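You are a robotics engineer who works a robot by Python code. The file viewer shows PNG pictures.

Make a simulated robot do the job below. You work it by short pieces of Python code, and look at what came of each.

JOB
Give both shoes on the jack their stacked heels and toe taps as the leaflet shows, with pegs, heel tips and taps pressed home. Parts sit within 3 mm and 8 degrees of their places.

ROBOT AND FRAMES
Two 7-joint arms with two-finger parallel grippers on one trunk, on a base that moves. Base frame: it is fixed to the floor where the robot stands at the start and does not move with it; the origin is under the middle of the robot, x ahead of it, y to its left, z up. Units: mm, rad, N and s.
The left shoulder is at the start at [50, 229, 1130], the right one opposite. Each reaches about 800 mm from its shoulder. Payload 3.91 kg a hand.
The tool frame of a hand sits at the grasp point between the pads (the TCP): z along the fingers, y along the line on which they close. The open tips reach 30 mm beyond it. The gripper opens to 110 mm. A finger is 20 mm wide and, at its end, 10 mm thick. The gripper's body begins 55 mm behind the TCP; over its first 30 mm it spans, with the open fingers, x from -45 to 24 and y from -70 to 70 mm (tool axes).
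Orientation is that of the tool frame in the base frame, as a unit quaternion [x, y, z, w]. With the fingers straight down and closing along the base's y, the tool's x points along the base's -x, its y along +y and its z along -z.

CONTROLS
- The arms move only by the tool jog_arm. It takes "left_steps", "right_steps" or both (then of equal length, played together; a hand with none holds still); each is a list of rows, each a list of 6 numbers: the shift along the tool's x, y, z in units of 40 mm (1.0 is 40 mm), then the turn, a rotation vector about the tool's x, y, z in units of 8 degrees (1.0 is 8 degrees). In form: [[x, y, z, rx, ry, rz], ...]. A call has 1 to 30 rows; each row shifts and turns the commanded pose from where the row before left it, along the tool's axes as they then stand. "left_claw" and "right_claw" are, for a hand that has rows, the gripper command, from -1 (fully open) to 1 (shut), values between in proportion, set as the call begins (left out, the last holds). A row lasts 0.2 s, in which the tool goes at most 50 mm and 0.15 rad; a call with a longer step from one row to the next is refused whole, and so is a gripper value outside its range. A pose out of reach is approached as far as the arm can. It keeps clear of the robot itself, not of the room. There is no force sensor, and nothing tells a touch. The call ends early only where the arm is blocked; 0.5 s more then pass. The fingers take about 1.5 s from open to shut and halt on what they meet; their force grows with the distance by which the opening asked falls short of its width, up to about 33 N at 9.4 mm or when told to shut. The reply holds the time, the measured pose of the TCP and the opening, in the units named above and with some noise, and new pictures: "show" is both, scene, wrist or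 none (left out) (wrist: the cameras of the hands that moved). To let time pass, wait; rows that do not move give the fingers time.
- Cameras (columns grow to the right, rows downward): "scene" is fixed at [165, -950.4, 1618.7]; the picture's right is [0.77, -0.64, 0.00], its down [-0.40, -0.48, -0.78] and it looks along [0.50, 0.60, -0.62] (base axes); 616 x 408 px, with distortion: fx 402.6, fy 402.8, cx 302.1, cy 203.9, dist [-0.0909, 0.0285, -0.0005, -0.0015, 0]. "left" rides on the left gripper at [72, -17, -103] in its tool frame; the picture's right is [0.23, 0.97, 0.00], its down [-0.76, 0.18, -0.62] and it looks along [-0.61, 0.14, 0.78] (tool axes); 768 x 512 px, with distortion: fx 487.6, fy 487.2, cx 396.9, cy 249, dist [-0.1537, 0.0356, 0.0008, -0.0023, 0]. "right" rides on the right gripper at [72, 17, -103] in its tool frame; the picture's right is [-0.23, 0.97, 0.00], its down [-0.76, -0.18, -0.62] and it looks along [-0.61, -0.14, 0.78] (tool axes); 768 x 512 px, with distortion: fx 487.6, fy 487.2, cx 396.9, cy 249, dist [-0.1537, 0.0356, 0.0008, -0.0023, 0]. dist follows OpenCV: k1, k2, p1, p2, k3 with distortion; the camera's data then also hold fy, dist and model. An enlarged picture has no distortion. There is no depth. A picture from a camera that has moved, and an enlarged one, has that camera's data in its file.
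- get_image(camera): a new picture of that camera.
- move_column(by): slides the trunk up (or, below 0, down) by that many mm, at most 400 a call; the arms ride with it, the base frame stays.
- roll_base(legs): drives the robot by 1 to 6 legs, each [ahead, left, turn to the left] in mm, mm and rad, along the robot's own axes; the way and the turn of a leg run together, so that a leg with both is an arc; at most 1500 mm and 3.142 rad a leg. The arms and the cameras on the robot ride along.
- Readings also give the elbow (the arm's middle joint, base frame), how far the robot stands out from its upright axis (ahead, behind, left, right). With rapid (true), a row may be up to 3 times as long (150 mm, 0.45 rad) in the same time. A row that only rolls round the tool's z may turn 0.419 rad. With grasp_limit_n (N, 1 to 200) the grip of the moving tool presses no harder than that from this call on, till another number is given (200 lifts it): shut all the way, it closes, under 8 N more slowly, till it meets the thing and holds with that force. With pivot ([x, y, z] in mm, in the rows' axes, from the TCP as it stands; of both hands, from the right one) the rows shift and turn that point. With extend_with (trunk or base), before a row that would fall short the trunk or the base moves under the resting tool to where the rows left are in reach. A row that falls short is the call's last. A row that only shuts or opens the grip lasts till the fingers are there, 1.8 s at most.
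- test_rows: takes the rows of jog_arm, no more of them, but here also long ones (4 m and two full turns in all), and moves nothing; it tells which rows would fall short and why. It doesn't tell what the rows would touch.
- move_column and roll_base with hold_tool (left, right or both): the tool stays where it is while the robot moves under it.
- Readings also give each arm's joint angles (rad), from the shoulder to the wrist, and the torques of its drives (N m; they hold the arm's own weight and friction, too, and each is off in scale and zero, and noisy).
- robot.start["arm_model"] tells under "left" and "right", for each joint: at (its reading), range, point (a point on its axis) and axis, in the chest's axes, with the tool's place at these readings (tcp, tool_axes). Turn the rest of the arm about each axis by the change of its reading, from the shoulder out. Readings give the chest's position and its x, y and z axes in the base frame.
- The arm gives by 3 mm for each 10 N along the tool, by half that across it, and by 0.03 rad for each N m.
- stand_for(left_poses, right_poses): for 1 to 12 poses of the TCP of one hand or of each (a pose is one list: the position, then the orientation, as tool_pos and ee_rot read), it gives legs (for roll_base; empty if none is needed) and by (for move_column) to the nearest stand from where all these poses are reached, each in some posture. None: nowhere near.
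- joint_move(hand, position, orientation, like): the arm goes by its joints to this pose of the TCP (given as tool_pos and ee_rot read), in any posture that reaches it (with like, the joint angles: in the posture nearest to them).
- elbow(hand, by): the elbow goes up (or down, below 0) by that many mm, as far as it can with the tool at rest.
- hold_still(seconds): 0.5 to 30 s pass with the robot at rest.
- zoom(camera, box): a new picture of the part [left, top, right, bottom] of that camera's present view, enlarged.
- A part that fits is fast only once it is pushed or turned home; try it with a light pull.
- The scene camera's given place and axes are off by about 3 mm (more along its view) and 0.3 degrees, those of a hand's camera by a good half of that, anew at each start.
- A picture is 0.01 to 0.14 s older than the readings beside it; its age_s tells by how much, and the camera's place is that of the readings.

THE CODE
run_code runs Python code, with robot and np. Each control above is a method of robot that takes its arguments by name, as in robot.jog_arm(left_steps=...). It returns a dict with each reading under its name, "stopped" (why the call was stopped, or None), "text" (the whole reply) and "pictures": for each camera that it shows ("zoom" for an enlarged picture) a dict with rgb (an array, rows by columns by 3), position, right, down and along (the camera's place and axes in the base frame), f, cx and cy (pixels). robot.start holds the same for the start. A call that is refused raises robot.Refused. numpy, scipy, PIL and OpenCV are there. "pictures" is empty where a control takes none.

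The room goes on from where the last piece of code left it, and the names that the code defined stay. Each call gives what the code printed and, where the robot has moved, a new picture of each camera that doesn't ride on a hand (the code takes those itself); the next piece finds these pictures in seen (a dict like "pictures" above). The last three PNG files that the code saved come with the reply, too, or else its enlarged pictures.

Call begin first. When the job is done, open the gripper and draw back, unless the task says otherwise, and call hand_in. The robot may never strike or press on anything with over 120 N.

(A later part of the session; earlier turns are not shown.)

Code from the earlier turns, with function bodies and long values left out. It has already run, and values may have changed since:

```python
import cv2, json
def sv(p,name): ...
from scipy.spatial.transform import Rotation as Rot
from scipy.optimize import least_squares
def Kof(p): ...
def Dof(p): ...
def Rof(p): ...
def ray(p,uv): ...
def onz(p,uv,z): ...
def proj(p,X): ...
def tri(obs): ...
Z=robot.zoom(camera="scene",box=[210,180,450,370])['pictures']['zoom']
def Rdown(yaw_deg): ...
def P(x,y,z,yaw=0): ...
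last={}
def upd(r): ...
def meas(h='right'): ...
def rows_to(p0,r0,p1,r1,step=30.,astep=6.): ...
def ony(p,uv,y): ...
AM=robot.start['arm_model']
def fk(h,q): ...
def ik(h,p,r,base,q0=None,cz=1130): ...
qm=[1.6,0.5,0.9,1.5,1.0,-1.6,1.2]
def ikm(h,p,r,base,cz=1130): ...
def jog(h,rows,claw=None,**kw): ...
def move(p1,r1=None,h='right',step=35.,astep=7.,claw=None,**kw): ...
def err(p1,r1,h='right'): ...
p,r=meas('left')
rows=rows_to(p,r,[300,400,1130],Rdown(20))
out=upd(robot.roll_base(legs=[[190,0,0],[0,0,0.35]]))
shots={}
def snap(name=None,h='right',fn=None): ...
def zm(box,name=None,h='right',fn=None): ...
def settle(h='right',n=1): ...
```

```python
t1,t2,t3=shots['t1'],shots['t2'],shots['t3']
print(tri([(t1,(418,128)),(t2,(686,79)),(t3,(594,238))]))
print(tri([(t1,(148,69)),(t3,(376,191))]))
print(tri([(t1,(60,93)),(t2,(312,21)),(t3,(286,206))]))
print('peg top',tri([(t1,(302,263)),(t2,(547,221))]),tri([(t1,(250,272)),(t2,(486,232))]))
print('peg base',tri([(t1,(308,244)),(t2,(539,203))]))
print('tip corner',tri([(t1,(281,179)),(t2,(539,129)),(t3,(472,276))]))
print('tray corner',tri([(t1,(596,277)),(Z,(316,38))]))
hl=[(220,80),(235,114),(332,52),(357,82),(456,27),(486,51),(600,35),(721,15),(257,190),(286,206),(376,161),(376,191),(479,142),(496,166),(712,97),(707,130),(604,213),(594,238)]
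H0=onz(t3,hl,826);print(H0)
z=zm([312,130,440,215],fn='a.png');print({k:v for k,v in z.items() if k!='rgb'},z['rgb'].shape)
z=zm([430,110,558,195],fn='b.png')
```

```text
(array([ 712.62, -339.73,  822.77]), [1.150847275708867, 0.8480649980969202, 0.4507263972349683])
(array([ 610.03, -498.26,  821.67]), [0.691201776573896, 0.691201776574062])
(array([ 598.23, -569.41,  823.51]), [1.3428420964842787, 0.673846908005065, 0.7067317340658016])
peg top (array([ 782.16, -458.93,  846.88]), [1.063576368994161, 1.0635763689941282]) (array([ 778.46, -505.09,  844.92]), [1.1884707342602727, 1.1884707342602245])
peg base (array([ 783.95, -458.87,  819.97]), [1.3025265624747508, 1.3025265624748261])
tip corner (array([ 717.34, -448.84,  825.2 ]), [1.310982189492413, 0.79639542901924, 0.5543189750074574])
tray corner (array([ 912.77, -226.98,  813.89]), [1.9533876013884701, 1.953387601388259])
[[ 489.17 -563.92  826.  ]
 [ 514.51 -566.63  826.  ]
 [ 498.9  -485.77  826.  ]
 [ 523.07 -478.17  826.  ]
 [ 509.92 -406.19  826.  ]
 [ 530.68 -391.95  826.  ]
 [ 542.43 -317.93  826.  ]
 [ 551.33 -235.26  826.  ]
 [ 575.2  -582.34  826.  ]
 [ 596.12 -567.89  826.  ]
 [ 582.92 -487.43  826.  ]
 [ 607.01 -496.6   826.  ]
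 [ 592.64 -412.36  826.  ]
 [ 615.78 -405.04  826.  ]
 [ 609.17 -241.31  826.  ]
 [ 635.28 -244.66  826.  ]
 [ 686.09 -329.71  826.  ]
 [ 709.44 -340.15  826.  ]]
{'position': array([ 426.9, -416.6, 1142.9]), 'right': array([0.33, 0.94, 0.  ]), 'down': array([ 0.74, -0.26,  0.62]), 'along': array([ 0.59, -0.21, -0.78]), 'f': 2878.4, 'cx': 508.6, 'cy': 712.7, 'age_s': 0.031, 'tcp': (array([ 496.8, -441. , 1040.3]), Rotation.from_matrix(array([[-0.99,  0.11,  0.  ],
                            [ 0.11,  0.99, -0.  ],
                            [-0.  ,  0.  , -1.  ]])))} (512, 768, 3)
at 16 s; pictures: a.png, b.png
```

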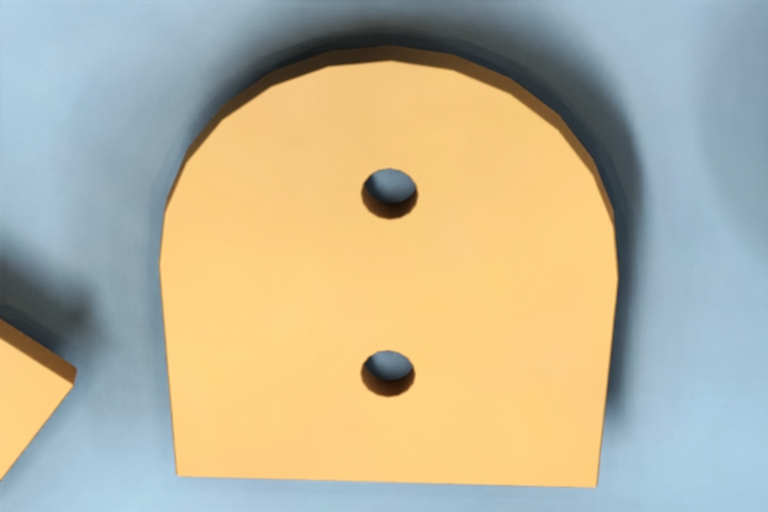

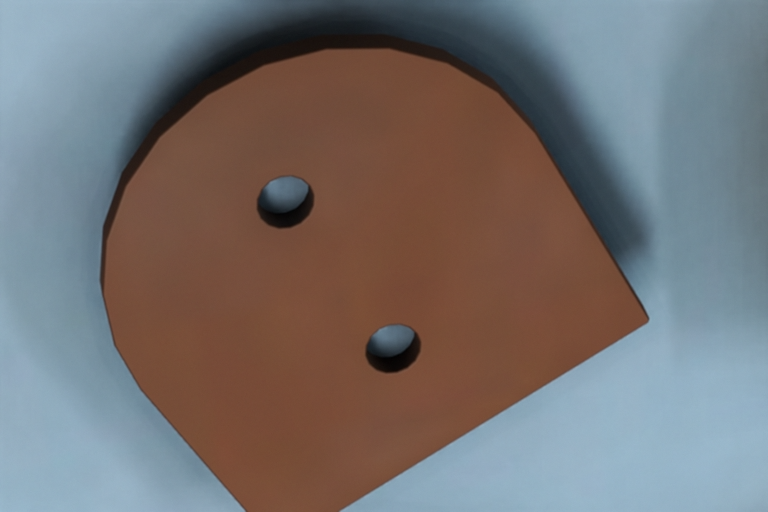

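```python
from scipy import ndimage as ndi
def rect(p,c,half,res=0.1,yaw=0.,halfy=None):
    # top view of plane z=c[2]; picture up = +x(yaw), left = +y
    if halfy is None: halfy=half
    n=int(2*half/res);m=int(2*halfy/res)
    a=half-(np.arange(n)+.5)*res;b=halfy-(np.arange(m)+.5)*res
    A,B=np.meshgrid(a,b,indexing='ij')
    cs,sn=np.cos(np.radians(yaw)),np.sin(np.radians(yaw))
    X=np.stack([c[0]+A*cs-B*sn,c[1]+A*sn+B*cs,np.full_like(A,c[2])],-1)
    Xc=(X-np.array(p['position']))@Rof(p)
    x=Xc[...,0]/Xc[...,2];y=Xc[...,1]/Xc[...,2];k=Dof(p);r2=x*x+y*y
    g=1+k[0]*r2+k[1]*r2*r2
    xd=x*g+2*k[2]*x*y+k[3]*(r2+2*x*x);yd=y*g+k[2]*(r2+2*y*y)+2*k[3]*x*y
    K=Kof(p)
    im=cv2.remap(np.asarray(p['rgb']).astype(np.uint8),(K[0,0]*xd+K[0,2]).astype(np.float32),(K[1,1]*yd+K[1,2]).astype(np.float32),cv2.INTER_LINEAR)
    return im,X
def findhole(p,c,rad=3.5,search=4.,res=0.1):
    im,X=rect(p,c,rad+search+1.5,res)
    f=im.astype(float)
    if (im.sum(-1)==0).mean()>0.05: return None
    top=np.median(f.reshape(-1,3),0)
    d=np.linalg.norm(f-top,axis=-1)/np.linalg.norm(top)
    m=ndi.binary_fill_holes(ndi.binary_closing(d>0.22,iterations=2))
    lab,n=ndi.label(m);best=None
    for i in range(1,n+1):
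        mm=lab==i;r=np.sqrt(mm.sum()/np.pi)*res
        if not(0.7*rad<r<1.35*rad): continue
        if mm[0].any() or mm[-1].any() or mm[:,0].any() or mm[:,-1].any(): continue
        cc=X[mm].mean(0);dd=np.linalg.norm(cc-c)
        if best is None or dd<best[0]: best=(dd,cc,r,mm)
    if best is None: return None
    _,cc,r,mm=best
    # refine on the steepest edge along rays
    pts=[];ci=np.array(ndi.center_of_mass(mm));rr=np.arange(r*0.75/res,r*1.3/res,0.25)
    for th in np.linspace(0,2*np.pi,72,endpoint=False):
        v=ndi.map_coordinates(d,[ci[0]+rr*np.cos(th),ci[1]+rr*np.sin(th)],order=1)
        idx=np.where(v>0.22)[0]
        if len(idx)==0 or idx[-1]>=len(rr)-2: continue
        j=idx[-1];inner=v[max(0,j-14):j+1].max();outer=np.median(v[j:])
        k=np.where(v>(inner+outer)/2)[0]
        if len(k)==0: continue
        pts.append([ci[0]+rr[k[-1]]*np.cos(th),ci[1]+rr[k[-1]]*np.sin(th)])
    pts=np.array(pts)
    if len(pts)<40: return None
    s=least_squares(lambda x:np.linalg.norm(pts-x[:2],axis=1)-x[2],[ci[0],ci[1],r/res],loss='soft_l1',f_scale=0.7)
    cc=np.array([ndi.map_coordinates(X[...,i],[[s.x[0]],[s.x[1]]],order=1)[0] for i in range(3)])
    return cc,s.x[2]*res,np.std(s.fun)*res
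def boxaround(p,X,w=128):
    uv=proj(p,X);h=w*2/3
    l=np.clip(uv[0]-w/2,0,768-w);t=np.clip(uv[1]-h/2,0,512-h)
    return [l,t,l+w,t+h]
cal=[]  # (view id, hole idx, picture, uv)
H0[:,2]=823;H0=onz(t3,hl,823)
def calview(vid,pairs):
    settle();p=snap('cal%d'%vid);got=[]
    for (i,j) in pairs:
        c=(H0[i]+H0[j])/2;uv=proj(p,c)
        if not(40<uv[0]<728 and 20<uv[1]<300): continue
        dist=np.linalg.norm(c-p['position'])
        z=zm(boxaround(p,c,max(128,487*70/dist)))
        for k in (i,j):
            f=findhole(z,H0[k])
            if f is not None and f[2]<0.15:
                cal.append((vid,k,z,proj(z,f[0])));got.append((k,f[0][:2].round(2).tolist(),round(f[1],2)))
    print(vid,last['right_tool_pos'],got)
pairs=[(2,3),(4,5),(10,11),(12,13),(16,17),(8,9)]
calview(0,pairs)
views=[([560,-440,960],Rdown(-6)),([590,-500,980],Rdown(50)),([560,-380,980],Rdown(-55)),([600,-420,1000],Rdown(0)*Rot.from_euler('y',-20,degrees=True))]
for i,(pp,rr) in enumerate(views):
    print(rr.apply([0,0,1]))
    move(pp,rr);calview(i+1,pairs)
print(last['right_joint angles'])
```

```text
0 [497.0, -441.0, 1040.3] [(2, [499.86, -487.28], np.float64(3.59)), (3, [524.63, -478.92], np.float64(3.58)), (4, [510.66, -406.37], np.float64(3.5)), (5, [532.39, -391.88], np.float64(3.49)), (10, [585.04, -487.8], np.float64(3.5)), (11, [609.41, -497.33], np.float64(3.49)), (12, [594.09, -412.76], np.float64(3.52)), (13, [618.83, -404.4], np.float64(3.51)), (16, [688.33, -329.36], np.float64(3.47)), (17, [712.65, -338.87], np.float64(3.47)), (8, [577.05, -583.83], np.float64(3.5)), (9, [598.8, -569.28], np.float64(3.49))]
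[ 0.  0. -1.]
1 [563.3, -438.8, 960.5] [(10, [587.31, -487.27], np.float64(3.53)), (11, [611.82, -496.83], np.float64(3.52)), (12, [596.36, -411.73], np.float64(3.57)), (13, [621.26, -403.3], np.float64(3.54)), (8, [579.36, -583.99], np.float64(3.53))]
[ 0.  0. -1.]
2 [589.7, -500.3, 981.2] [(4, [513.91, -407.99], np.float64(3.5)), (10, [588.6, -489.5], np.float64(3.51)), (11, [613.07, -499.01], np.float64(3.5)), (12, [597.6, -414.28], np.float64(3.55)), (13, [622.42, -405.88], np.float64(3.53))]
[ 0.  0. -1.]
3 [558.8, -379.0, 978.8] [(2, [500.95, -484.77], np.float64(3.56)), (3, [525.75, -476.31], np.float64(3.56)), (4, [511.69, -403.75], np.float64(3.51)), (5, [533.46, -389.18], np.float64(3.51)), (10, [586.12, -484.97], np.float64(3.51)), (11, [610.47, -494.42], np.float64(3.5)), (12, [595.15, -409.92], np.float64(3.58)), (13, [619.87, -401.49], np.float64(3.57)), (16, [689.38, -326.29], np.float64(3.49)), (17, [713.67, -335.76], np.float64(3.48))]
[ 0.34  0.   -0.94]
4 [599.7, -420.8, 998.6] [(16, [690.34, -329.21], np.float64(3.5)), (17, [714.74, -338.75], np.float64(3.49))]
[1.155, 2.283, -1.223, 2.194, 1.695, -1.101, 0.325]
at 27 s; pictures: scene, 081_zoom.png, 082_zoom.png, 086_zoom.png
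```

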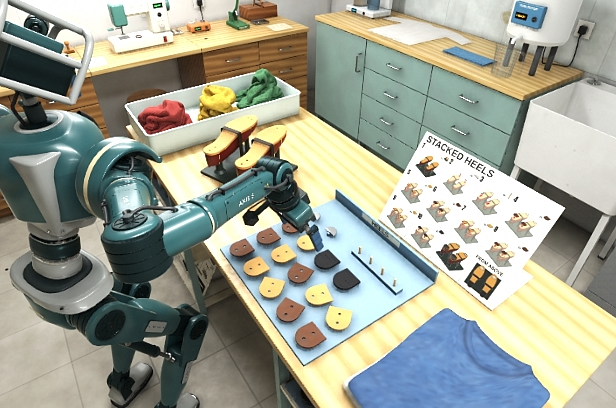

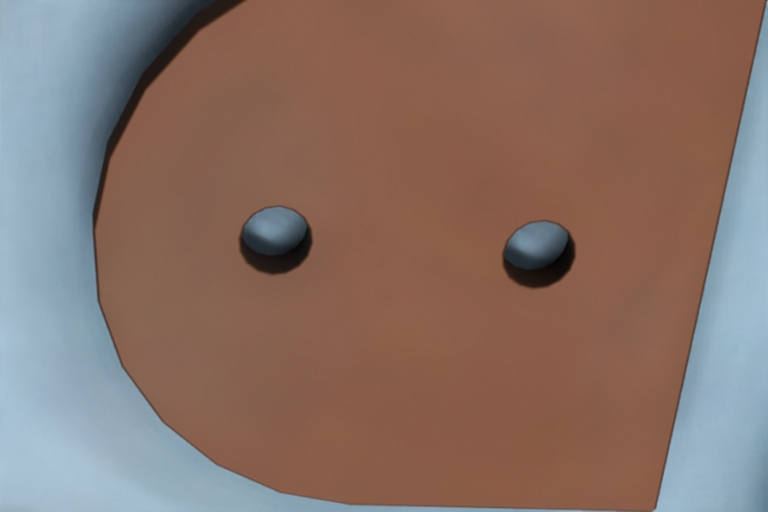

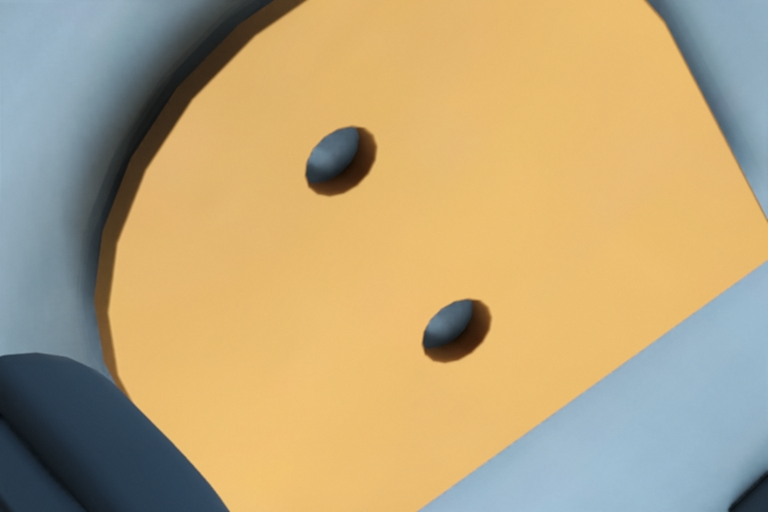

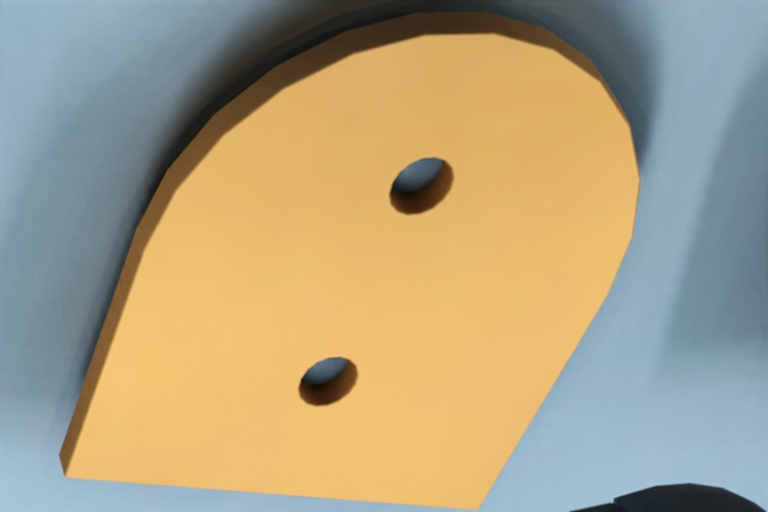

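```python
views=[([600,-440,980],Rdown(0)*Rot.from_euler('y',22,degrees=True)),([570,-440,990],Rdown(0)*Rot.from_euler('x',22,degrees=True)),([570,-420,990],Rdown(0)*Rot.from_euler('x',-22,degrees=True)),([520,-450,990],Rdown(-6)*Rot.from_euler('y',-12,degrees=True)),([600,-440,900],Rdown(-6)),([620,-480,960],Rdown(85))]
for i,(pp,rr) in enumerate(views):
    p,r=meas();t=robot.test_rows(right_steps=rows_to(p,r,pp,rr))['text']
    if 'fall short:' in t: print(t);continue
    move(pp,rr);calview(i+5,pairs)
def corr(p,x):
    q=dict(p);R=Rof(p);q['position']=np.array(p['position'])+R@x[:3];R2=R@Rot.from_rotvec(x[3:6]/1000).as_matrix()
    q['right'],q['down'],q['along']=R2.T;return q
ids=sorted({c[1] for c in cal})
def res(x):
    out=[]
    for vid,k,z,uv in cal:
        q=corr(z,x);j=ids.index(k);X=np.r_[x[7+2*j:9+2*j],x[6]]
        out+=list((proj(q,X)-uv)/z['f']*np.linalg.norm(X-q['position']))
    return np.array(out)
x0=np.r_[np.zeros(6),823,H0[ids,:2].ravel()]
s=least_squares(res,x0);print(s.x[:7],np.sqrt(np.mean(s.fun**2)))
e=s.fun.reshape(-1,2)
for v in sorted({c[0] for c in cal}):
    m=[i for i,c in enumerate(cal) if c[0]==v];print(v,len(m),e[m].mean(0),e[m].std(0))
HH=s.x[7:].reshape(-1,2);print(np.linalg.norm(HH[::2]-HH[1::2],axis=1))
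print(np.sqrt(np.diag(np.linalg.inv(s.jac.T@s.jac)))[:7]*0.3)
```

```text
5 [600.4, -438.1, 981.6] [(10, [586.9, -487.21], np.float64(3.54)), (11, [611.46, -496.79], np.float64(3.54)), (12, [596.0, -411.52], np.float64(3.6)), (13, [620.93, -403.07], np.float64(3.6)), (16, [691.01, -327.43], np.float64(3.51)), (8, [578.9, -584.14], np.float64(3.54))]
6 [569.8, -440.3, 989.8] [(10, [587.03, -487.52], np.float64(3.53)), (11, [611.54, -497.06], np.float64(3.51)), (12, [595.98, -412.04], np.float64(3.59)), (8, [579.2, -584.13], np.float64(3.52)), (9, [601.07, -569.5], np.float64(3.52))]
7 [570.1, -419.8, 989.4] [(10, [586.62, -489.34], np.float64(3.52)), (12, [595.58, -414.14], np.float64(3.56)), (13, [620.36, -405.73], np.float64(3.53)), (16, [689.83, -330.65], np.float64(3.48)), (17, [714.19, -340.13], np.float64(3.47))]
8 [518.9, -449.7, 990.9] [(10, [585.2, -487.03], np.float64(3.49)), (11, [609.51, -496.55], np.float64(3.49)), (12, [594.34, -412.06], np.float64(3.52)), (13, [619.04, -403.7], np.float64(3.51)), (8, [577.14, -582.94], np.float64(3.5)), (9, [598.88, -568.43], np.float64(3.49))]
9 [599.5, -438.2, 899.0] [(10, [586.51, -488.46], np.float64(3.54)), (11, [611.16, -498.15], np.float64(3.54)), (12, [595.65, -412.59], np.float64(3.59)), (13, [620.68, -404.12], np.float64(3.56)), (8, [578.46, -585.77], np.float64(3.56)), (9, [600.48, -571.08], np.float64(3.55))]
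10 [622.6, -483.4, 959.3] [(10, [588.93, -487.84], np.float64(3.52)), (11, [613.43, -497.4], np.float64(3.52)), (12, [598.09, -412.25], np.float64(3.57)), (13, [622.98, -403.83], np.float64(3.55))]
[  0.25  -1.84   2.55  -7.06   5.23   5.99 821.67] 0.581912946408034
0 12 [0.29 0.39] [0.13 0.12]
1 5 [-0.73 -0.7 ] [0.04 0.05]
2 5 [0.72 0.16] [0.12 0.07]
3 10 [-0.18  0.25] [0.5  0.15]
4 2 [-0.4  -1.14] [0.19 0.06]
5 6 [-0.78  0.42] [0.3  0.05]
6 5 [-0.09 -0.97] [0.26 0.3 ]
7 5 [ 0.65 -0.37] [0.08 0.1 ]
8 6 [-0.44  0.36] [0.13 0.16]
9 6 [1.08 0.15] [0.26 0.09]
10 4 [-0.85 -0.26] [0.06 0.21]
[26.07 26.11 25.92 26.18 26.2  26.4 ]
[0.27 0.25 0.27 0.77 0.92 0.88 0.28]
at 39 s; pictures: scene, 131_zoom.png, 132_zoom.png, 133_zoom.png
```

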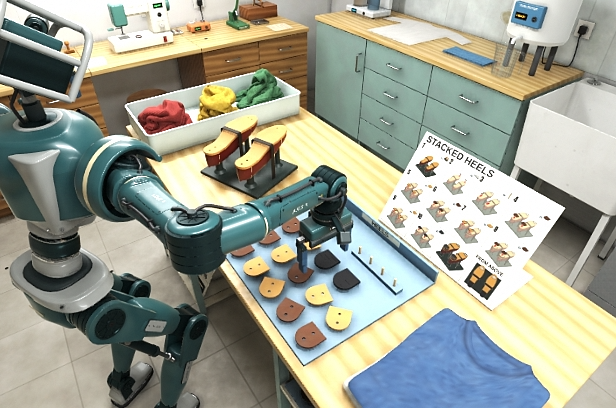

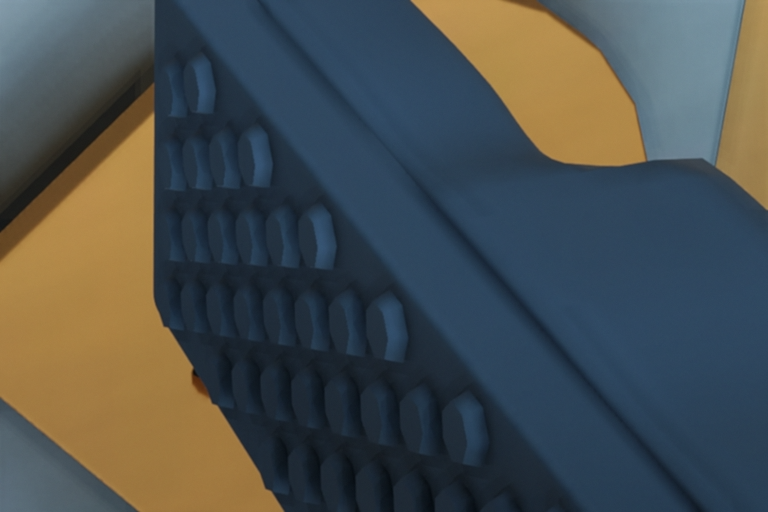

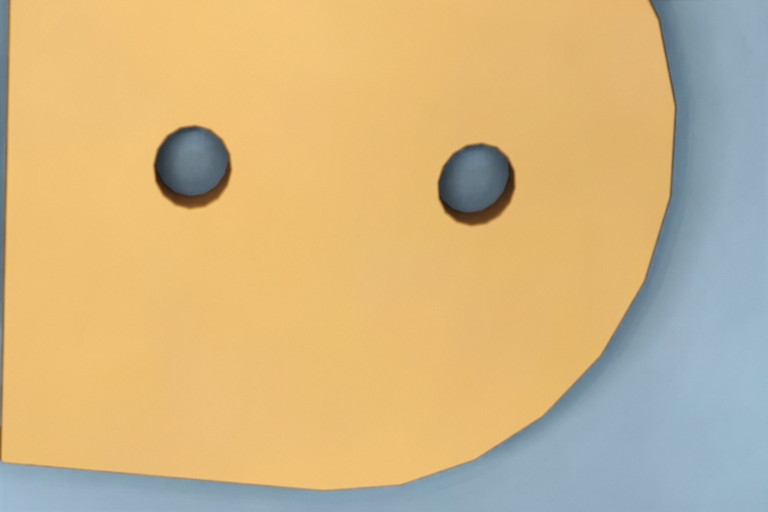

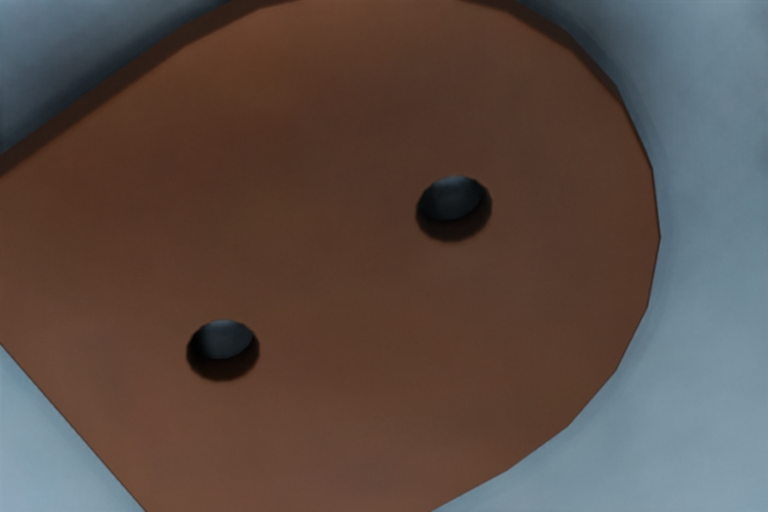

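```python
XC=s.x[:6].copy()
def C(p): return corr(p,XC)
H1=np.c_[np.zeros((18,2)),np.full(18,821.7)];H1[ids,:2]=HH
R6=Rdown(-6);P0=np.array([590,-460,900.])
move([600,-460,960],R6);move(P0,R6)
def look2(i=10,j=11):
    p=snap();c=(H1[i]+H1[j])/2;z=C(zm(boxaround(p,c,170)))
    return np.array([findhole(z,H1[k])[0] for k in (i,j)])
for d in [(0,30,0),(0,-30,0),(30,0,0),(-30,0,0),(0,0,30),(0,30,0),(0,-30,0),(0,3,0),(0,-3,0)]:
    move(P0+d,R6);move(P0,R6);settle()
    h=look2();print(d,last['right_tool_pos'],err(P0,R6)[1],h.mean(0)[:2],np.degrees(np.arctan2(*(h[1]-h[0])[1::-1])).round(2),np.linalg.norm(h[1]-h[0]).round(2),last['chest position'],last['right_joint angles'])
```

```text
(0, 30, 0) [590.0, -459.9, 901.4] [-0.23 -0.1   0.07] [ 598.78 -491.14] -21.34 26.3 [191.6, 0.1, 1131.0] [0.997, 2.065, -1.391, 1.93, 1.716, -1.168, 0.319]
(0, -30, 0) [589.9, -459.7, 901.0] [0.   0.   0.07] [ 599.58 -490.09] -21.44 26.26 [191.7, 0.3, 1131.0] [0.983, 2.07, -1.382, 1.937, 1.717, -1.162, 0.321]
(30, 0, 0) [590.4, -458.1, 902.5] [-0.11  0.01  0.07] [ 599.02 -490.81] -21.48 26.17 [191.5, 0.2, 1131.4] [1.002, 2.063, -1.389, 1.93, 1.712, -1.175, 0.323]
(-30, 0, 0) [589.3, -463.7, 900.3] [-0.11  0.01  0.07] [ 599.4  -492.07] -21.39 26.35 [191.8, 0.1, 1131.4] [0.99, 2.066, -1.389, 1.922, 1.719, -1.164, 0.307]
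(0, 0, 30) [590.8, -459.6, 899.5] [ 0.34 -0.13 -0.38] [ 599.91 -490.61] -21.4 26.32 [191.8, 0.2, 1131.4] [1.005, 2.056, -1.4, 1.93, 1.698, -1.175, 0.321]
(0, 30, 0) [590.8, -458.4, 898.7] [-0.11  0.12  0.07] [ 599.32 -491.56] -21.3 26.19 [191.6, 0.1, 1131.4] [0.995, 2.063, -1.396, 1.934, 1.709, -1.159, 0.323]
(0, -30, 0) [588.6, -459.3, 900.0] [ 0.22 -0.24  0.19] [ 600.12 -490.6 ] -21.38 26.29 [191.7, 0.3, 1131.4] [0.979, 2.066, -1.382, 1.936, 1.712, -1.162, 0.325]
(0, 3, 0) [590.8, -458.8, 900.8] [-0.11  0.12  0.07] [ 600.19 -490.21] -21.48 26.22 [191.6, 0.2, 1131.4] [0.983, 2.063, -1.384, 1.93, 1.717, -1.159, 0.319]
(0, -3, 0) [589.5, -460.9, 898.2] [-0.22  0.13  0.07] [ 600.05 -490.22] -21.37 26.28 [191.7, 0.2, 1131.4] [0.981, 2.065, -1.389, 1.927, 1.719, -1.154, 0.314]
at 57 s; pictures: scene, 171_zoom.png, 176_zoom.png, 181_zoom.png
```

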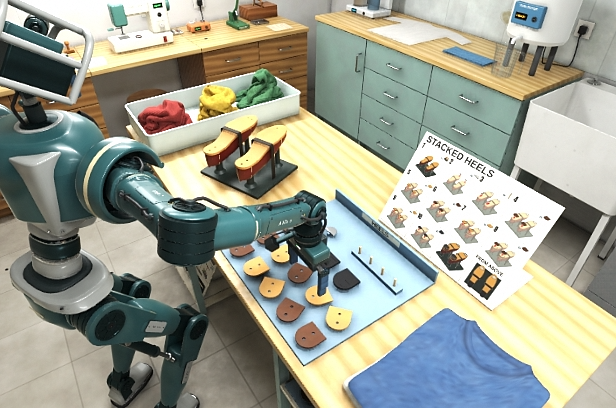

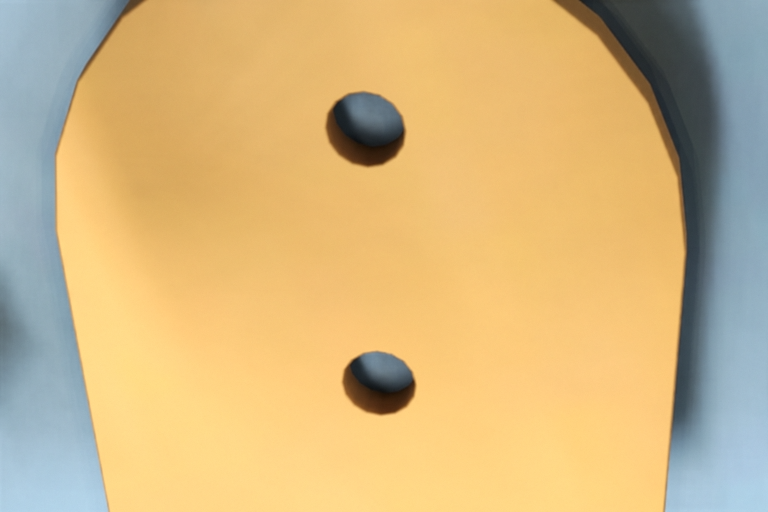

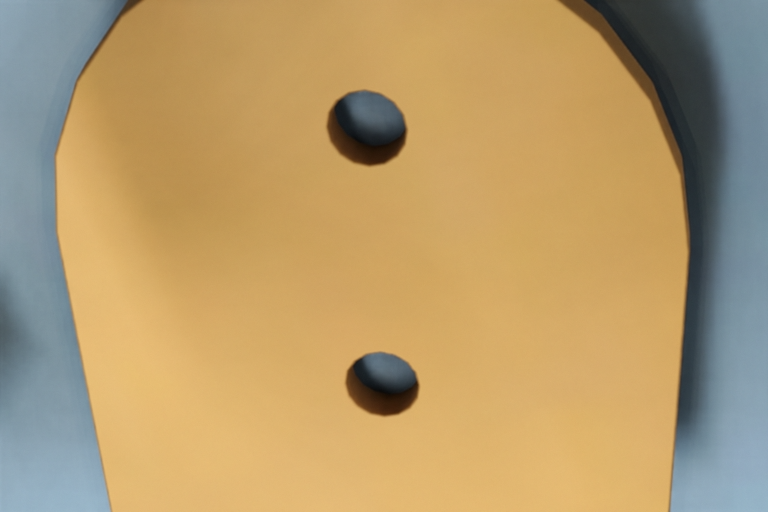

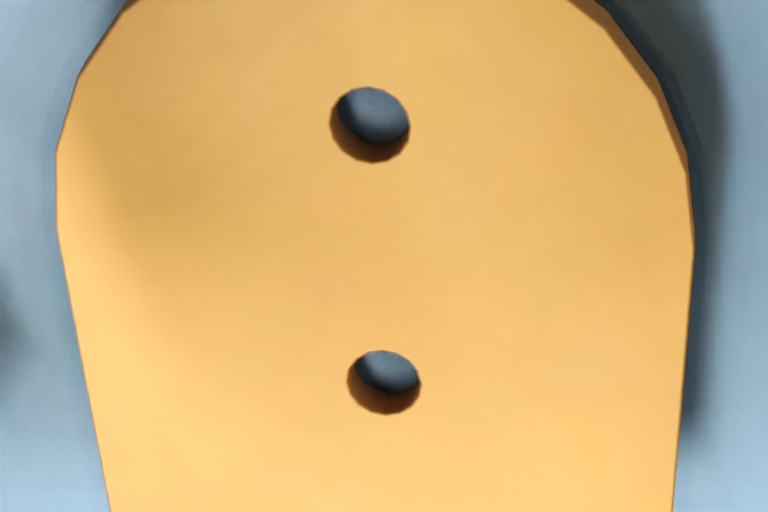

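```python
def nudge(d,h='right',rz=0.,claw=None,**kw):
    p,r=meas(h)
    return jog(h,rows_to(p,r,p+np.array(d,float),Rot.from_euler('z',rz,degrees=True)*r),claw,**kw)
p=snap();box=boxaround(p,(H1[10]+H1[11])/2,170)
ref=None
for d in [(0,.5,0)]*6+[(0,-.5,0)]*8+[(.5,0,0)]*5+[(-.5,0,0)]*6+[(0,0,-1)]*4:
    nudge(d);z=C(zm(box));h=np.array([findhole(z,H1[k])[0] for k in (10,11)]).mean(0)
    m=meas()[0]
    if ref is None: ref=(m,h)
    print(d,m-ref[0],(m-ref[0]-(h-ref[1]))[:2],last['t'])
```

```text
(0, 0.5, 0) [0. 0. 0.] [0. 0.] 56.8
(0, 0.5, 0) [0.8 1.3 0.7] [0.89 2.47] 57.3
(0, 0.5, 0) [0.9 1.3 0.6] [0.88 2.44] 57.6
(0, 0.5, 0) [0.9 1.3 0.6] [0.88 2.42] 57.9
(0, 0.5, 0) [0.6 2.8 0.2] [2.35 4.41] 58.3
(0, 0.5, 0) [0.7 2.8 0.2] [2.36 4.48] 58.6
(0, -0.5, 0) [0.7 2.7 0.2] [2.4  4.33] 58.9
(0, -0.5, 0) [0.5 1.6 0.9] [1.35 3.14] 59.4
(0, -0.5, 0) [0.5 1.6 0.9] [1.32 3.15] 59.7
(0, -0.5, 0) [ 1.8 -0.1  0.3] [1.68 0.89] 60.2
(0, -0.5, 0) [ 0.9 -1.   0.6] [0.79 0.02] 60.7
(0, -0.5, 0) [ 0.9 -1.   0.6] [0.81 0.08] 61.0
(0, -0.5, 0) [ 0.9 -1.   0.7] [0.82 0.08] 61.3
(0, -0.5, 0) [ 1.4 -2.1  0.5] [ 1.75 -1.01] 61.7
(0.5, 0, 0) [2.  0.4 1.5] [3.07 0.74] 62.2
(0.5, 0, 0) [2.  0.4 1.5] [3.03 0.77] 62.5
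(0.5, 0, 0) [2.  0.5 1.4] [3.06 0.85] 62.8
(0.5, 0, 0) [ 3.1 -0.1  1. ] [3.17 0.9 ] 63.2
(0.5, 0, 0) [ 3.  -0.2  1. ] [3.13 0.74] 63.5
(-0.5, 0, 0) [ 3.  -0.2  1. ] [3.11 0.75] 63.8
(-0.5, 0, 0) [ 3.  -1.   0.5] [ 3.53 -0.06] 64.3
(-0.5, 0, 0) [ 3.1 -1.   0.5] [ 3.65 -0.07] 64.6
(-0.5, 0, 0) [ 2.  -1.5  0.3] [2.59 0.22] 65.3
(-0.5, 0, 0) [ 1.3 -0.9  1.4] [1.47 0.11] 65.7
(-0.5, 0, 0) [ 1.2 -1.   1.3] [1.46 0.08] 66.0
(0, 0, -1) [ 0.2 -2.8 -1.1] [ 0.9  -1.97] 66.5
(0, 0, -1) [ 0.5 -1.2 -1.4] [ 1.36 -0.43] 66.9
(0, 0, -1) [-1.  -1.  -2.8] [-1.37 -0.4 ] 67.3
(0, 0, -1) [ 1.2 -1.1 -3.7] [1.19 0.12] 67.8
at 68 s; pictures: scene, 237_zoom.png, 239_zoom.png, 241_zoom.png
```

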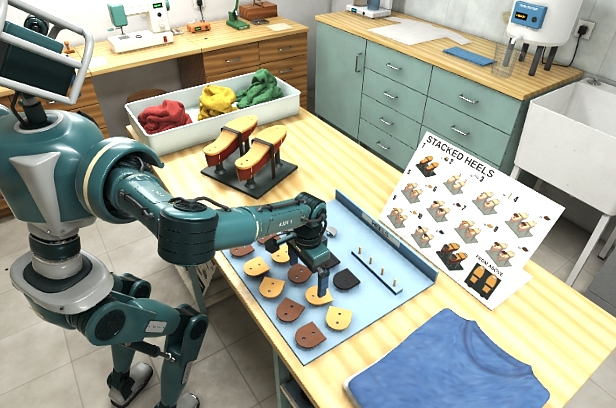

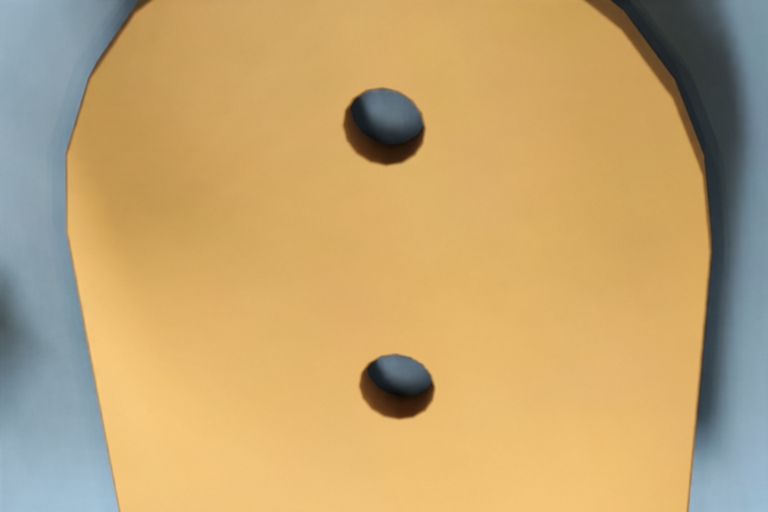

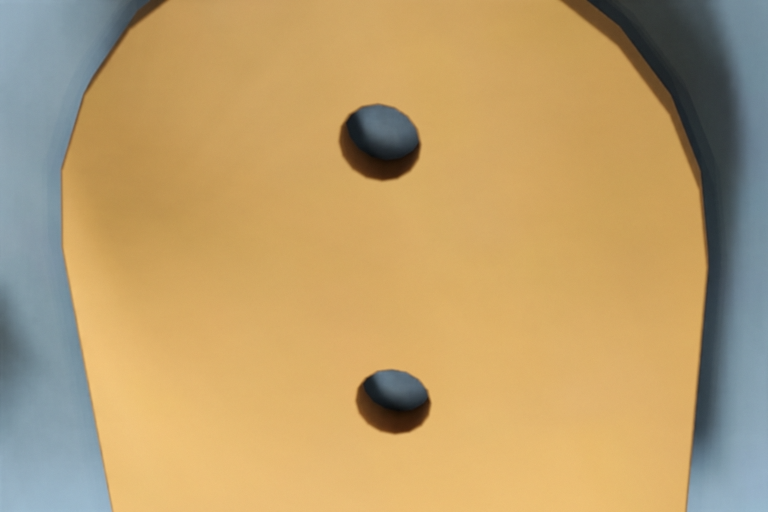

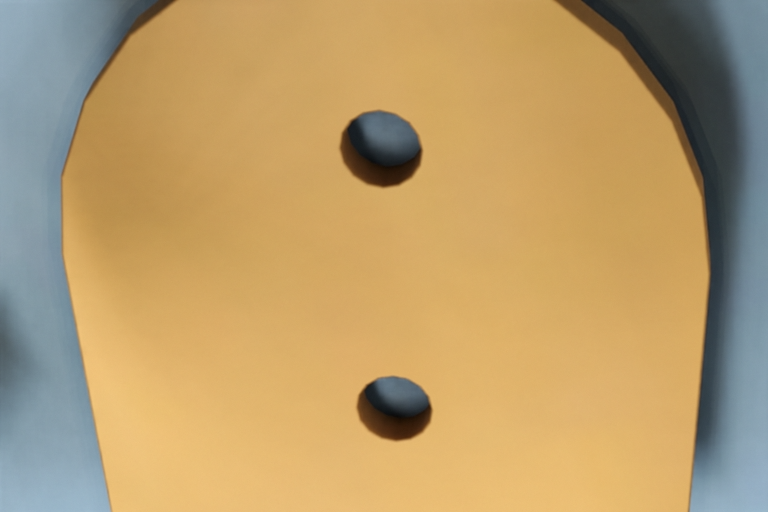

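```python
def vis():
    z=C(zm(box));hh=np.array([findhole(z,H1[k])[0] for k in (10,11)]);return hh.mean(0),np.linalg.norm(hh[0]-hh[1])
m0=meas()[0];h0,_=vis()
for b in [-2,-2,-2,-5,5,2,2,2,1,1,-0.5,-0.5]:
    o=upd(robot.move_column(by=b));h,sp=vis();m=meas()[0]
    print(b,m-m0,(m-m0-(h-h0))[:2],round(sp,2),last['t'],last['chest position'],last['right_joint angles'])
```

```text
-2 [ 1.   0.9 -1.6] [2.14 1.14] 26.24 68.6 [192.5, -1.2, 1131.5] [1.009, 2.058, -1.419, 1.923, 1.703, -1.152, 0.314]
Traceback (most recent call last):
  File "code17", line 6, in <module>
    o=upd(robot.move_column(by=b));h,sp=vis();m=meas()[0]
                                        ~~~^^
  File "code17", line 3, in vis
    z=C(zm(box));hh=np.array([findhole(z,H1[k])[0] for k in (10,11)]);return hh.mean(0),np.linalg.norm(hh[0]-hh[1])
                              ~~~~~~~~~~~~~~~~~^^^
TypeError: 'NoneType' object is not subscriptable
at 69 s; pictures: scene, 243_zoom.png, 245_zoom.png, 247_zoom.png
```

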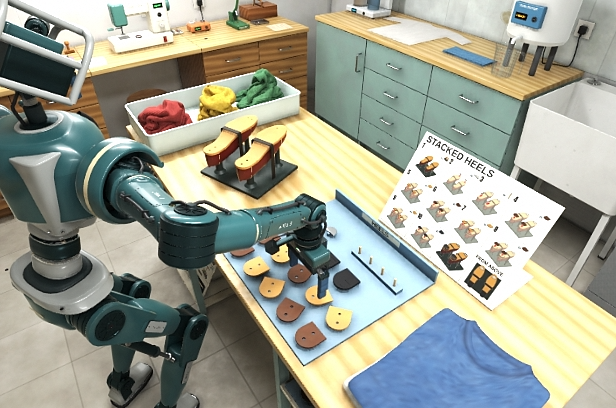

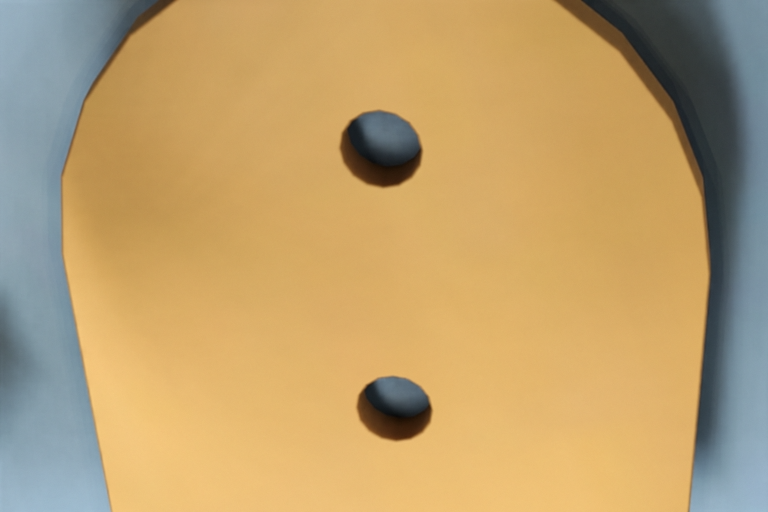

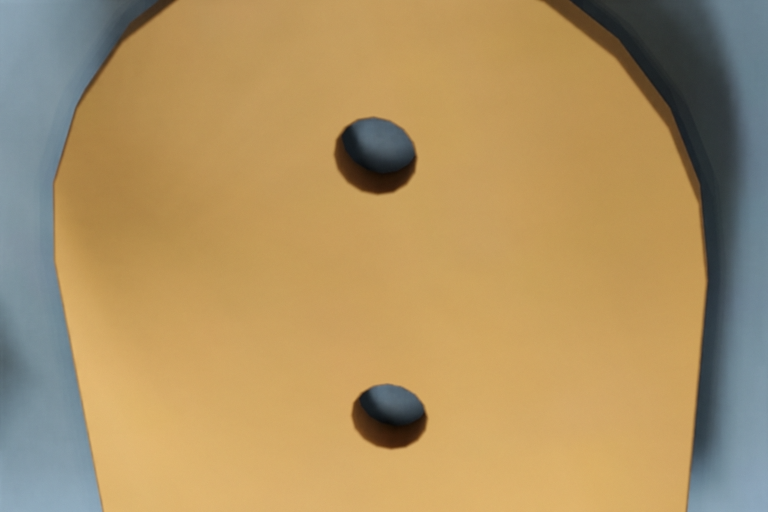

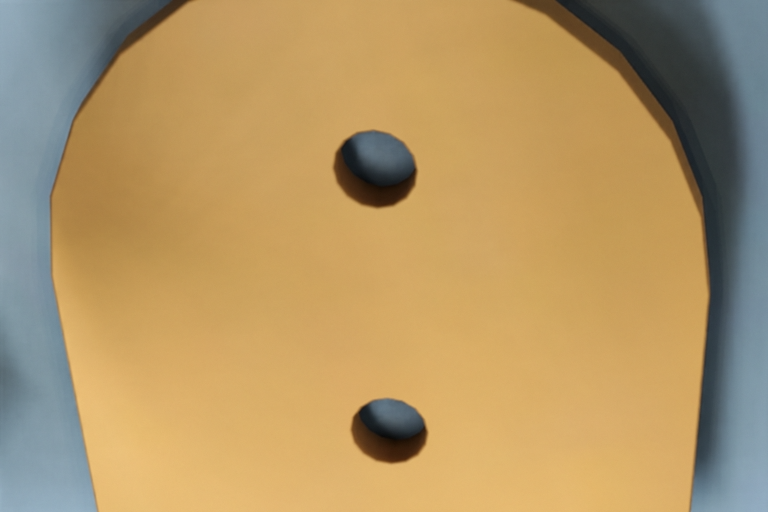

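```python
p=snap();box=boxaround(p,(H1[10]+H1[11])/2,210)
zref=C(zm(box))
def vis():
    z=dict(zref);z['rgb']=zm(box)['rgb']
    hh=np.array([findhole(z,HP[k])[0] for k in (0,1)]);HP[:]=hh
    sp=np.linalg.norm(hh[0]-hh[1]);o=zref['position']
    return -(hh.mean(0)-o)*26/sp
HP=H1[[10,11]].copy()
v0=vis();m0=meas()[0]
for b in [-2,-2,-2,2,2,2,2,1,1,-1,-1]:
    o=upd(robot.move_column(by=b));print('col',b,meas()[0]-m0,vis()-v0,last['t'],last['chest position'])
v0=vis();m0=meas()[0]
for d in [(0,0,-2)]*3+[(0,0,2)]*3+[(0,1,0)]*3+[(0,-1,0)]*4+[(1,0,0)]*3+[(-1,0,0)]*3:
    nudge(d);print(d,meas()[0]-m0,vis()-v0,last['t'],last['chest position'])
```

```text
col -2 [ 0.5  0.7 -2.6] [ 0.02  0.04 -1.89] 69.9 [193.4, -0.3, 1125.7]
col -2 [-1.3 -0.4 -3.4] [-0.03 -0.06 -3.88] 70.6 [193.5, -0.3, 1125.8]
col -2 [ 0.7  1.3 -6.2] [ 0.01 -0.24 -6.32] 71.3 [193.3, -0.7, 1126.3]
col 2 [ 0.3  0.8 -3.9] [-0.02 -0.14 -3.91] 71.9 [193.2, -0.6, 1126.3]
col 2 [ 0.3  0.7 -1.2] [-0.04 -0.18 -1.95] 72.5 [193.2, -0.6, 1126.3]
col 2 [0.5 1.3 0.3] [-0.02 -0.14 -0.2 ] 73.2 [192.1, -1.1, 1129.6]
col 2 [-0.3  0.3  1.8] [-0.08 -0.01  2.13] 73.9 [192.1, -1.1, 1129.5]
col 1 [-0.1  0.9  3.1] [-0.11 -0.1   3.1 ] 74.4 [192.0, -1.1, 1129.5]
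col 1 [-0.7  0.6  3.9] [-0.1  -0.04  3.76] 75.1 [193.3, -0.8, 1134.7]
col -1 [-1.3  1.3  3.9] [-0.13  0.08  3.17] 75.6 [193.3, -0.8, 1134.6]
col -1 [-0.2  1.2  2.6] [ 0.01 -0.08  1.97] 76.2 [192.3, -0.5, 1133.1]
(0, 0, -2) [ 0.9 -0.5 -1. ] [-0.11 -0.03 -1.94] 76.7 [192.3, -0.5, 1133.1]
(0, 0, -2) [ 0.5  0.2 -4.5] [-0.13 -0.14 -4.06] 77.2 [192.3, -0.5, 1133.1]
(0, 0, -2) [-0.6 -1.2 -6. ] [-0.07 -0.12 -5.28] 77.8 [192.2, -0.5, 1133.1]
(0, 0, 2) [-0.6  0.3 -4.7] [-0.18 -0.17 -4.37] 78.4 [192.2, -0.5, 1133.1]
(0, 0, 2) [ 0.1  0.1 -2.1] [-0.12 -0.01 -2.  ] 78.8 [192.2, -0.5, 1133.1]
(0, 0, 2) [-0.5  0.1 -0.8] [-0.    0.08  0.16] 79.3 [192.2, -0.5, 1133.1]
(0, 1, 0) [1.5 0.  0. ] [0.76 0.79 0.21] 79.8 [192.3, -0.5, 1133.1]
(0, 1, 0) [ 1.1  1.3 -0.6] [0.07 1.62 0.22] 80.2 [192.2, -0.5, 1133.1]
(0, 1, 0) [ 0.3  3.2 -0.4] [0.06 3.18 0.16] 80.7 [192.3, -0.5, 1133.1]
(0, -1, 0) [2.3 0.9 0.5] [0.62 2.2  0.08] 81.4 [192.3, -0.5, 1133.1]
(0, -1, 0) [ 0.4  0.3 -0.1] [0.49 1.01 0.19] 81.8 [192.3, -0.5, 1133.1]
(0, -1, 0) [0.8 0.4 0.8] [ 0.53 -0.45  0.12] 82.3 [192.2, -0.5, 1133.1]
(0, -1, 0) [-0.1 -2.  -1. ] [-0.2  -1.22  0.05] 82.8 [192.2, -0.5, 1133.1]
(1, 0, 0) [ 1.1 -2.2 -0.4] [ 0.98 -1.42  0.16] 83.5 [192.2, -0.5, 1133.1]
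(1, 0, 0) [ 3.1 -2.1 -0.3] [ 2.51 -1.26  0.15] 84.2 [192.3, -0.5, 1133.1]
(1, 0, 0) [ 4.1 -2.2  0.2] [ 3.29 -1.02  0.36] 84.7 [192.3, -0.5, 1133.1]
(-1, 0, 0) [ 2.2 -1.7  0.1] [ 1.89 -1.19  0.33] 85.2 [192.2, -0.5, 1133.1]
(-1, 0, 0) [ 1.1 -0.9  0.1] [ 1.19 -0.52  0.35] 85.7 [192.2, -0.5, 1133.1]
(-1, 0, 0) [-0.8 -1.1  0. ] [-0.26 -0.77  0.26] 86.1 [192.2, -0.5, 1133.1]
at 86 s; pictures: scene, 308_zoom.png, 310_zoom.png, 312_zoom.png
```

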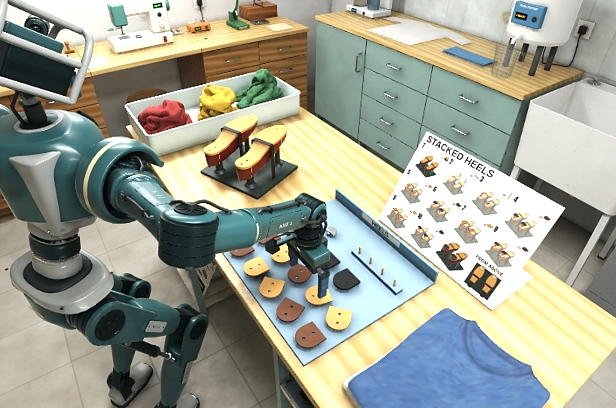

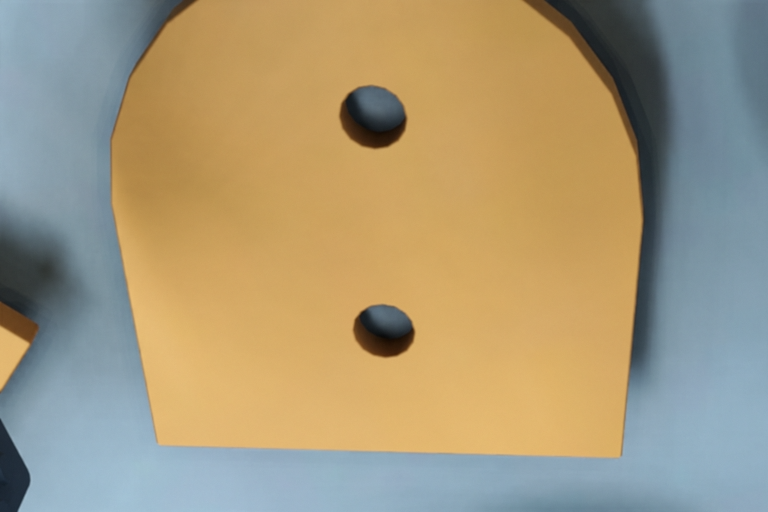

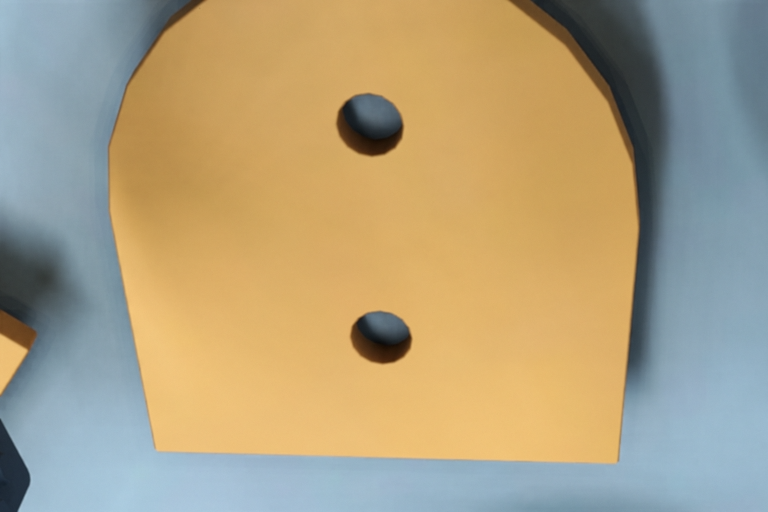

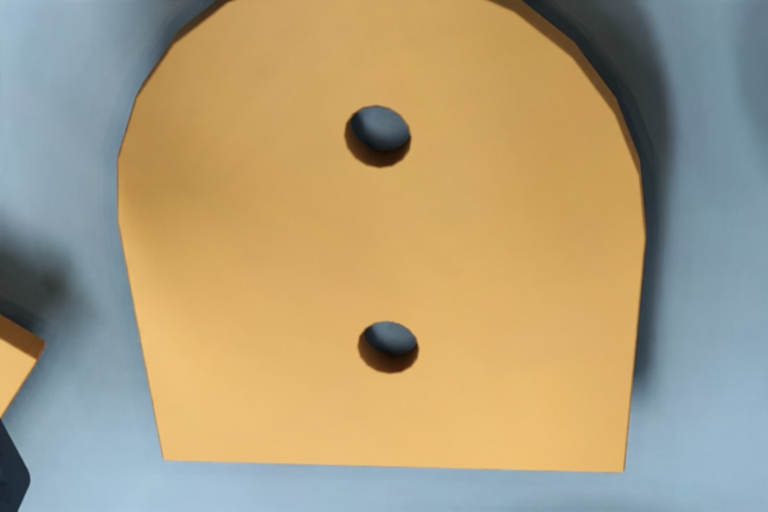

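```python
cmd={'right':meas('right'),'left':meas('left')}
rlog={'right':[],'left':[]}
def jog(h,rows,claw=None,**kw):
    a={h+'_steps':rows}
    if claw is not None: a[h+'_claw']=float(claw)
    out=upd(robot.jog_arm(**a,**kw))
    p,r=cmd[h]
    for row in rows:
        p=p+r.apply(np.array(row[:3])*40);r=r*Rot.from_rotvec(np.radians(np.array(row[3:])*8))
    cmd[h]=(p,r)
    m=meas(h)
    if out['stopped']:
        print('STOPPED',out['stopped'],'cmd',p,'meas',m[0]);cmd[h]=m;rlog[h].clear()
    else:
        rlog[h].append(np.r_[m[0]-p,np.degrees((m[1]*r.inv()).as_rotvec())])
    return out
def move(p1,r1=None,h='right',step=35.,astep=7.,claw=None,**kw):
    p0,r0=cmd[h]
    if r1 is None: r1=r0
    rows=rows_to(p0,r0,p1,r1,step,astep)
    for i in range(0,len(rows),30):
        out=jog(h,rows[i:i+30],claw,**kw)
        if out['stopped']: break
    return out
def nudge(d,h='right',rz=0.,claw=None,step=35.,**kw):
    p,r=cmd[h];return move(p+np.array(d,float),Rot.from_euler('z',rz,degrees=True)*r,h,step=step,claw=claw,**kw)
def anchor(h='right',n=8,d=2.):
    rlog[h].clear()
    for i in range(n): nudge([0,0,d if i%2==0 else -d],h)
    e=np.mean(rlog[h],0);p,r=cmd[h]
    cmd[h]=(p+e[:3],Rot.from_rotvec(np.radians(e[3:]))*r);print('anchor',e,np.std(rlog[h],0));rlog[h].clear()
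anchor(n=16)
# nominal mount from the data
M=[]
for k,p in shots.items():
    if k.startswith('cal'):
        tp,tr=p['tcp'];M.append(np.r_[tr.inv().apply(p['position']-tp),(tr.inv()*Rot.from_matrix(Rof(p))).as_rotvec()])
M=np.array(M);print(M.mean(0).tolist(),M.std(0).tolist())
MT={'right':(M.mean(0)[:3],Rot.from_rotvec(M.mean(0)[3:]))}
def snap(name=None,h='right',fn=None):
    p=dict(robot.get_image(camera=h)['pictures'][h])
    if h!='scene': p['tcp']=meas(h);p['cmd']=cmd[h];p['h']=h
    if name: shots[name]=p
    if fn: sv(p,fn)
    return p
def zm(box,name=None,h='right',fn=None):
    p=dict(robot.zoom(camera=h,box=[int(b) for b in box])['pictures']['zoom'])
    if h!='scene': p['tcp']=meas(h);p['cmd']=cmd[h];p['h']=h
    if name: shots[name]=p
    if fn: sv(p,fn)
    return p
def atpose(p,pose,x=None):
    h=p.get('h','right');tp,tr=pose;q=dict(p);q['position']=tp+tr.apply(MT[h][0])
    q['right'],q['down'],q['along']=(tr*MT[h][1]).as_matrix().T
    return corr(q,XCs[h] if x is None else x)
XCs={'right':XC}
def C(p): return atpose(p,p['cmd'])
cal=[];H0=H1.copy()
def calview(vid,pairs):
    settle();p=C(snap());got=[]
    for (i,j) in pairs:
        c=(H0[i]+H0[j])/2;uv=proj(p,c)
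        if not(40<uv[0]<728 and 20<uv[1]<300): continue
        dist=np.linalg.norm(c-p['position'])
        z=zm(boxaround(p,c,max(128,487*80/dist)));zc=C(z)
        for k in (i,j):
            f=findhole(zc,H0[k])
            if f is not None and f[2]<0.15:
                cal.append((vid,k,z,proj(zc,f[0])));got.append(k)
    print(vid,rlog['right'][-1],got)
E=lambda ax,a:Rot.from_euler(ax,a,degrees=True)
views=[([590,-450,890],Rdown(-6)),([560,-440,960],Rdown(-6)),([500,-440,1040],Rdown(-6)),([540,-440,900],Rdown(-6)),([600,-480,900],Rdown(50)),([590,-500,980],Rdown(50)),([620,-480,920],Rdown(90)),([580,-410,900],Rdown(-55)),([560,-380,980],Rdown(-55)),([590,-400,920],Rdown(-85)),
([600,-440,980],Rdown(0)*E('y',22)),([600,-440,900],Rdown(0)*E('y',25)),([570,-440,920],Rdown(0)*E('x',22)),([570,-440,920],Rdown(0)*E('x',-22)),([520,-450,920],Rdown(-6)*E('y',-20)),([660,-380,920],Rdown(-6)),([640,-400,1000],Rdown(20)*E('y',15))]
for i,(pp,rr) in enumerate(views):
    t=robot.test_rows(right_steps=rows_to(*cmd['right'],pp,rr))['text']
    if 'fall short:' in t: print(t);continue
    move(pp,rr);calview(i,pairs)
print(np.mean(rlog['right'],0),np.std(rlog['right'],0))
```

```text
anchor [ 0.5  -0.38  0.23  0.    0.    0.  ] [0.64 0.87 0.68 0.   0.   0.  ]
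[71.72334652973967, 16.683772286511797, -103.28168311597292, -0.4777276580373679, -0.6025716720540815, 1.723790367432668] [0.6235308604602646, 0.6033584943247995, 0.5798478883810262, 0.0017703265744827225, 0.00210280221805969, 0.000809363905363928]
0 [-0.1  -0.5   1.9  -0.1   0.23 -0.19] [10, 11, 12, 13, 8]
1 [ 0.1  -0.2  -1.6  -0.1   0.23 -0.19] [10, 11, 12, 13, 8]
2 [-0.8   1.6   1.7  -0.1   0.23 -0.07] [2, 3, 4, 5, 10, 11, 12, 13, 16, 17, 8, 9]
3 [ 0.3   2.3  -1.3  -0.1   0.23 -0.19] [2, 3, 5, 10, 11, 12, 13]
4 [-0.4  -1.5  -1.2  -0.05  0.1   0.05] [4, 5, 10, 11, 12, 13]
5 [ 0.8  -0.8  -2.5  -0.05  0.1   0.05] [4, 10, 11, 12, 13]
6 [-1.5  -1.7  -1.7   0.08  0.41  0.  ] [2, 3, 5, 10, 11, 12, 13]
7 [ 0.3   0.   -2.3  -0.26  0.   -0.13] [4, 10, 11, 12, 13]
8 [ 1.2  -0.   -2.7  -0.15 -0.05  0.08] [2, 3, 4, 5, 10, 11, 12, 13, 16, 17]
9 [ 0.   -2.6  -1.6  -0.09  0.24 -0.06] [2, 3, 4, 5, 10, 11, 12, 13]
10 [ 0.4  -0.1  -1.   -0.11  0.01  0.02] [3, 10, 11, 12, 13, 16, 8]
11 [-0.2  -0.1  -0.8   0.14 -0.04  0.09] [10, 11, 12, 13, 8]
12 [-0.1   0.1  -1.2  -0.01  0.13  0.09] [10, 11, 12, 13, 8, 9]
13 [ 2.9  -1.5  -0.3   0.01 -0.13  0.09] [3, 12, 13, 16, 17]
14 [ 1.2  -0.7  -0.3   0.02  0.04 -0.05] [3, 10, 11, 12, 13]
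15 [ 1.1  -1.3  -1.4   0.13  0.22 -0.07] [10, 11, 16, 17]
16 [ 0.3  -1.4  -1.    0.2  -0.04 -0.05] [11, 12, 13, 16, 17]
[ 0.33 -0.49 -0.98 -0.05  0.13 -0.02] [0.95 1.16 1.19 0.15 0.16 0.12]
at 129 s; pictures: scene, 462_zoom.png, 463_zoom.png, 464_zoom.png
```

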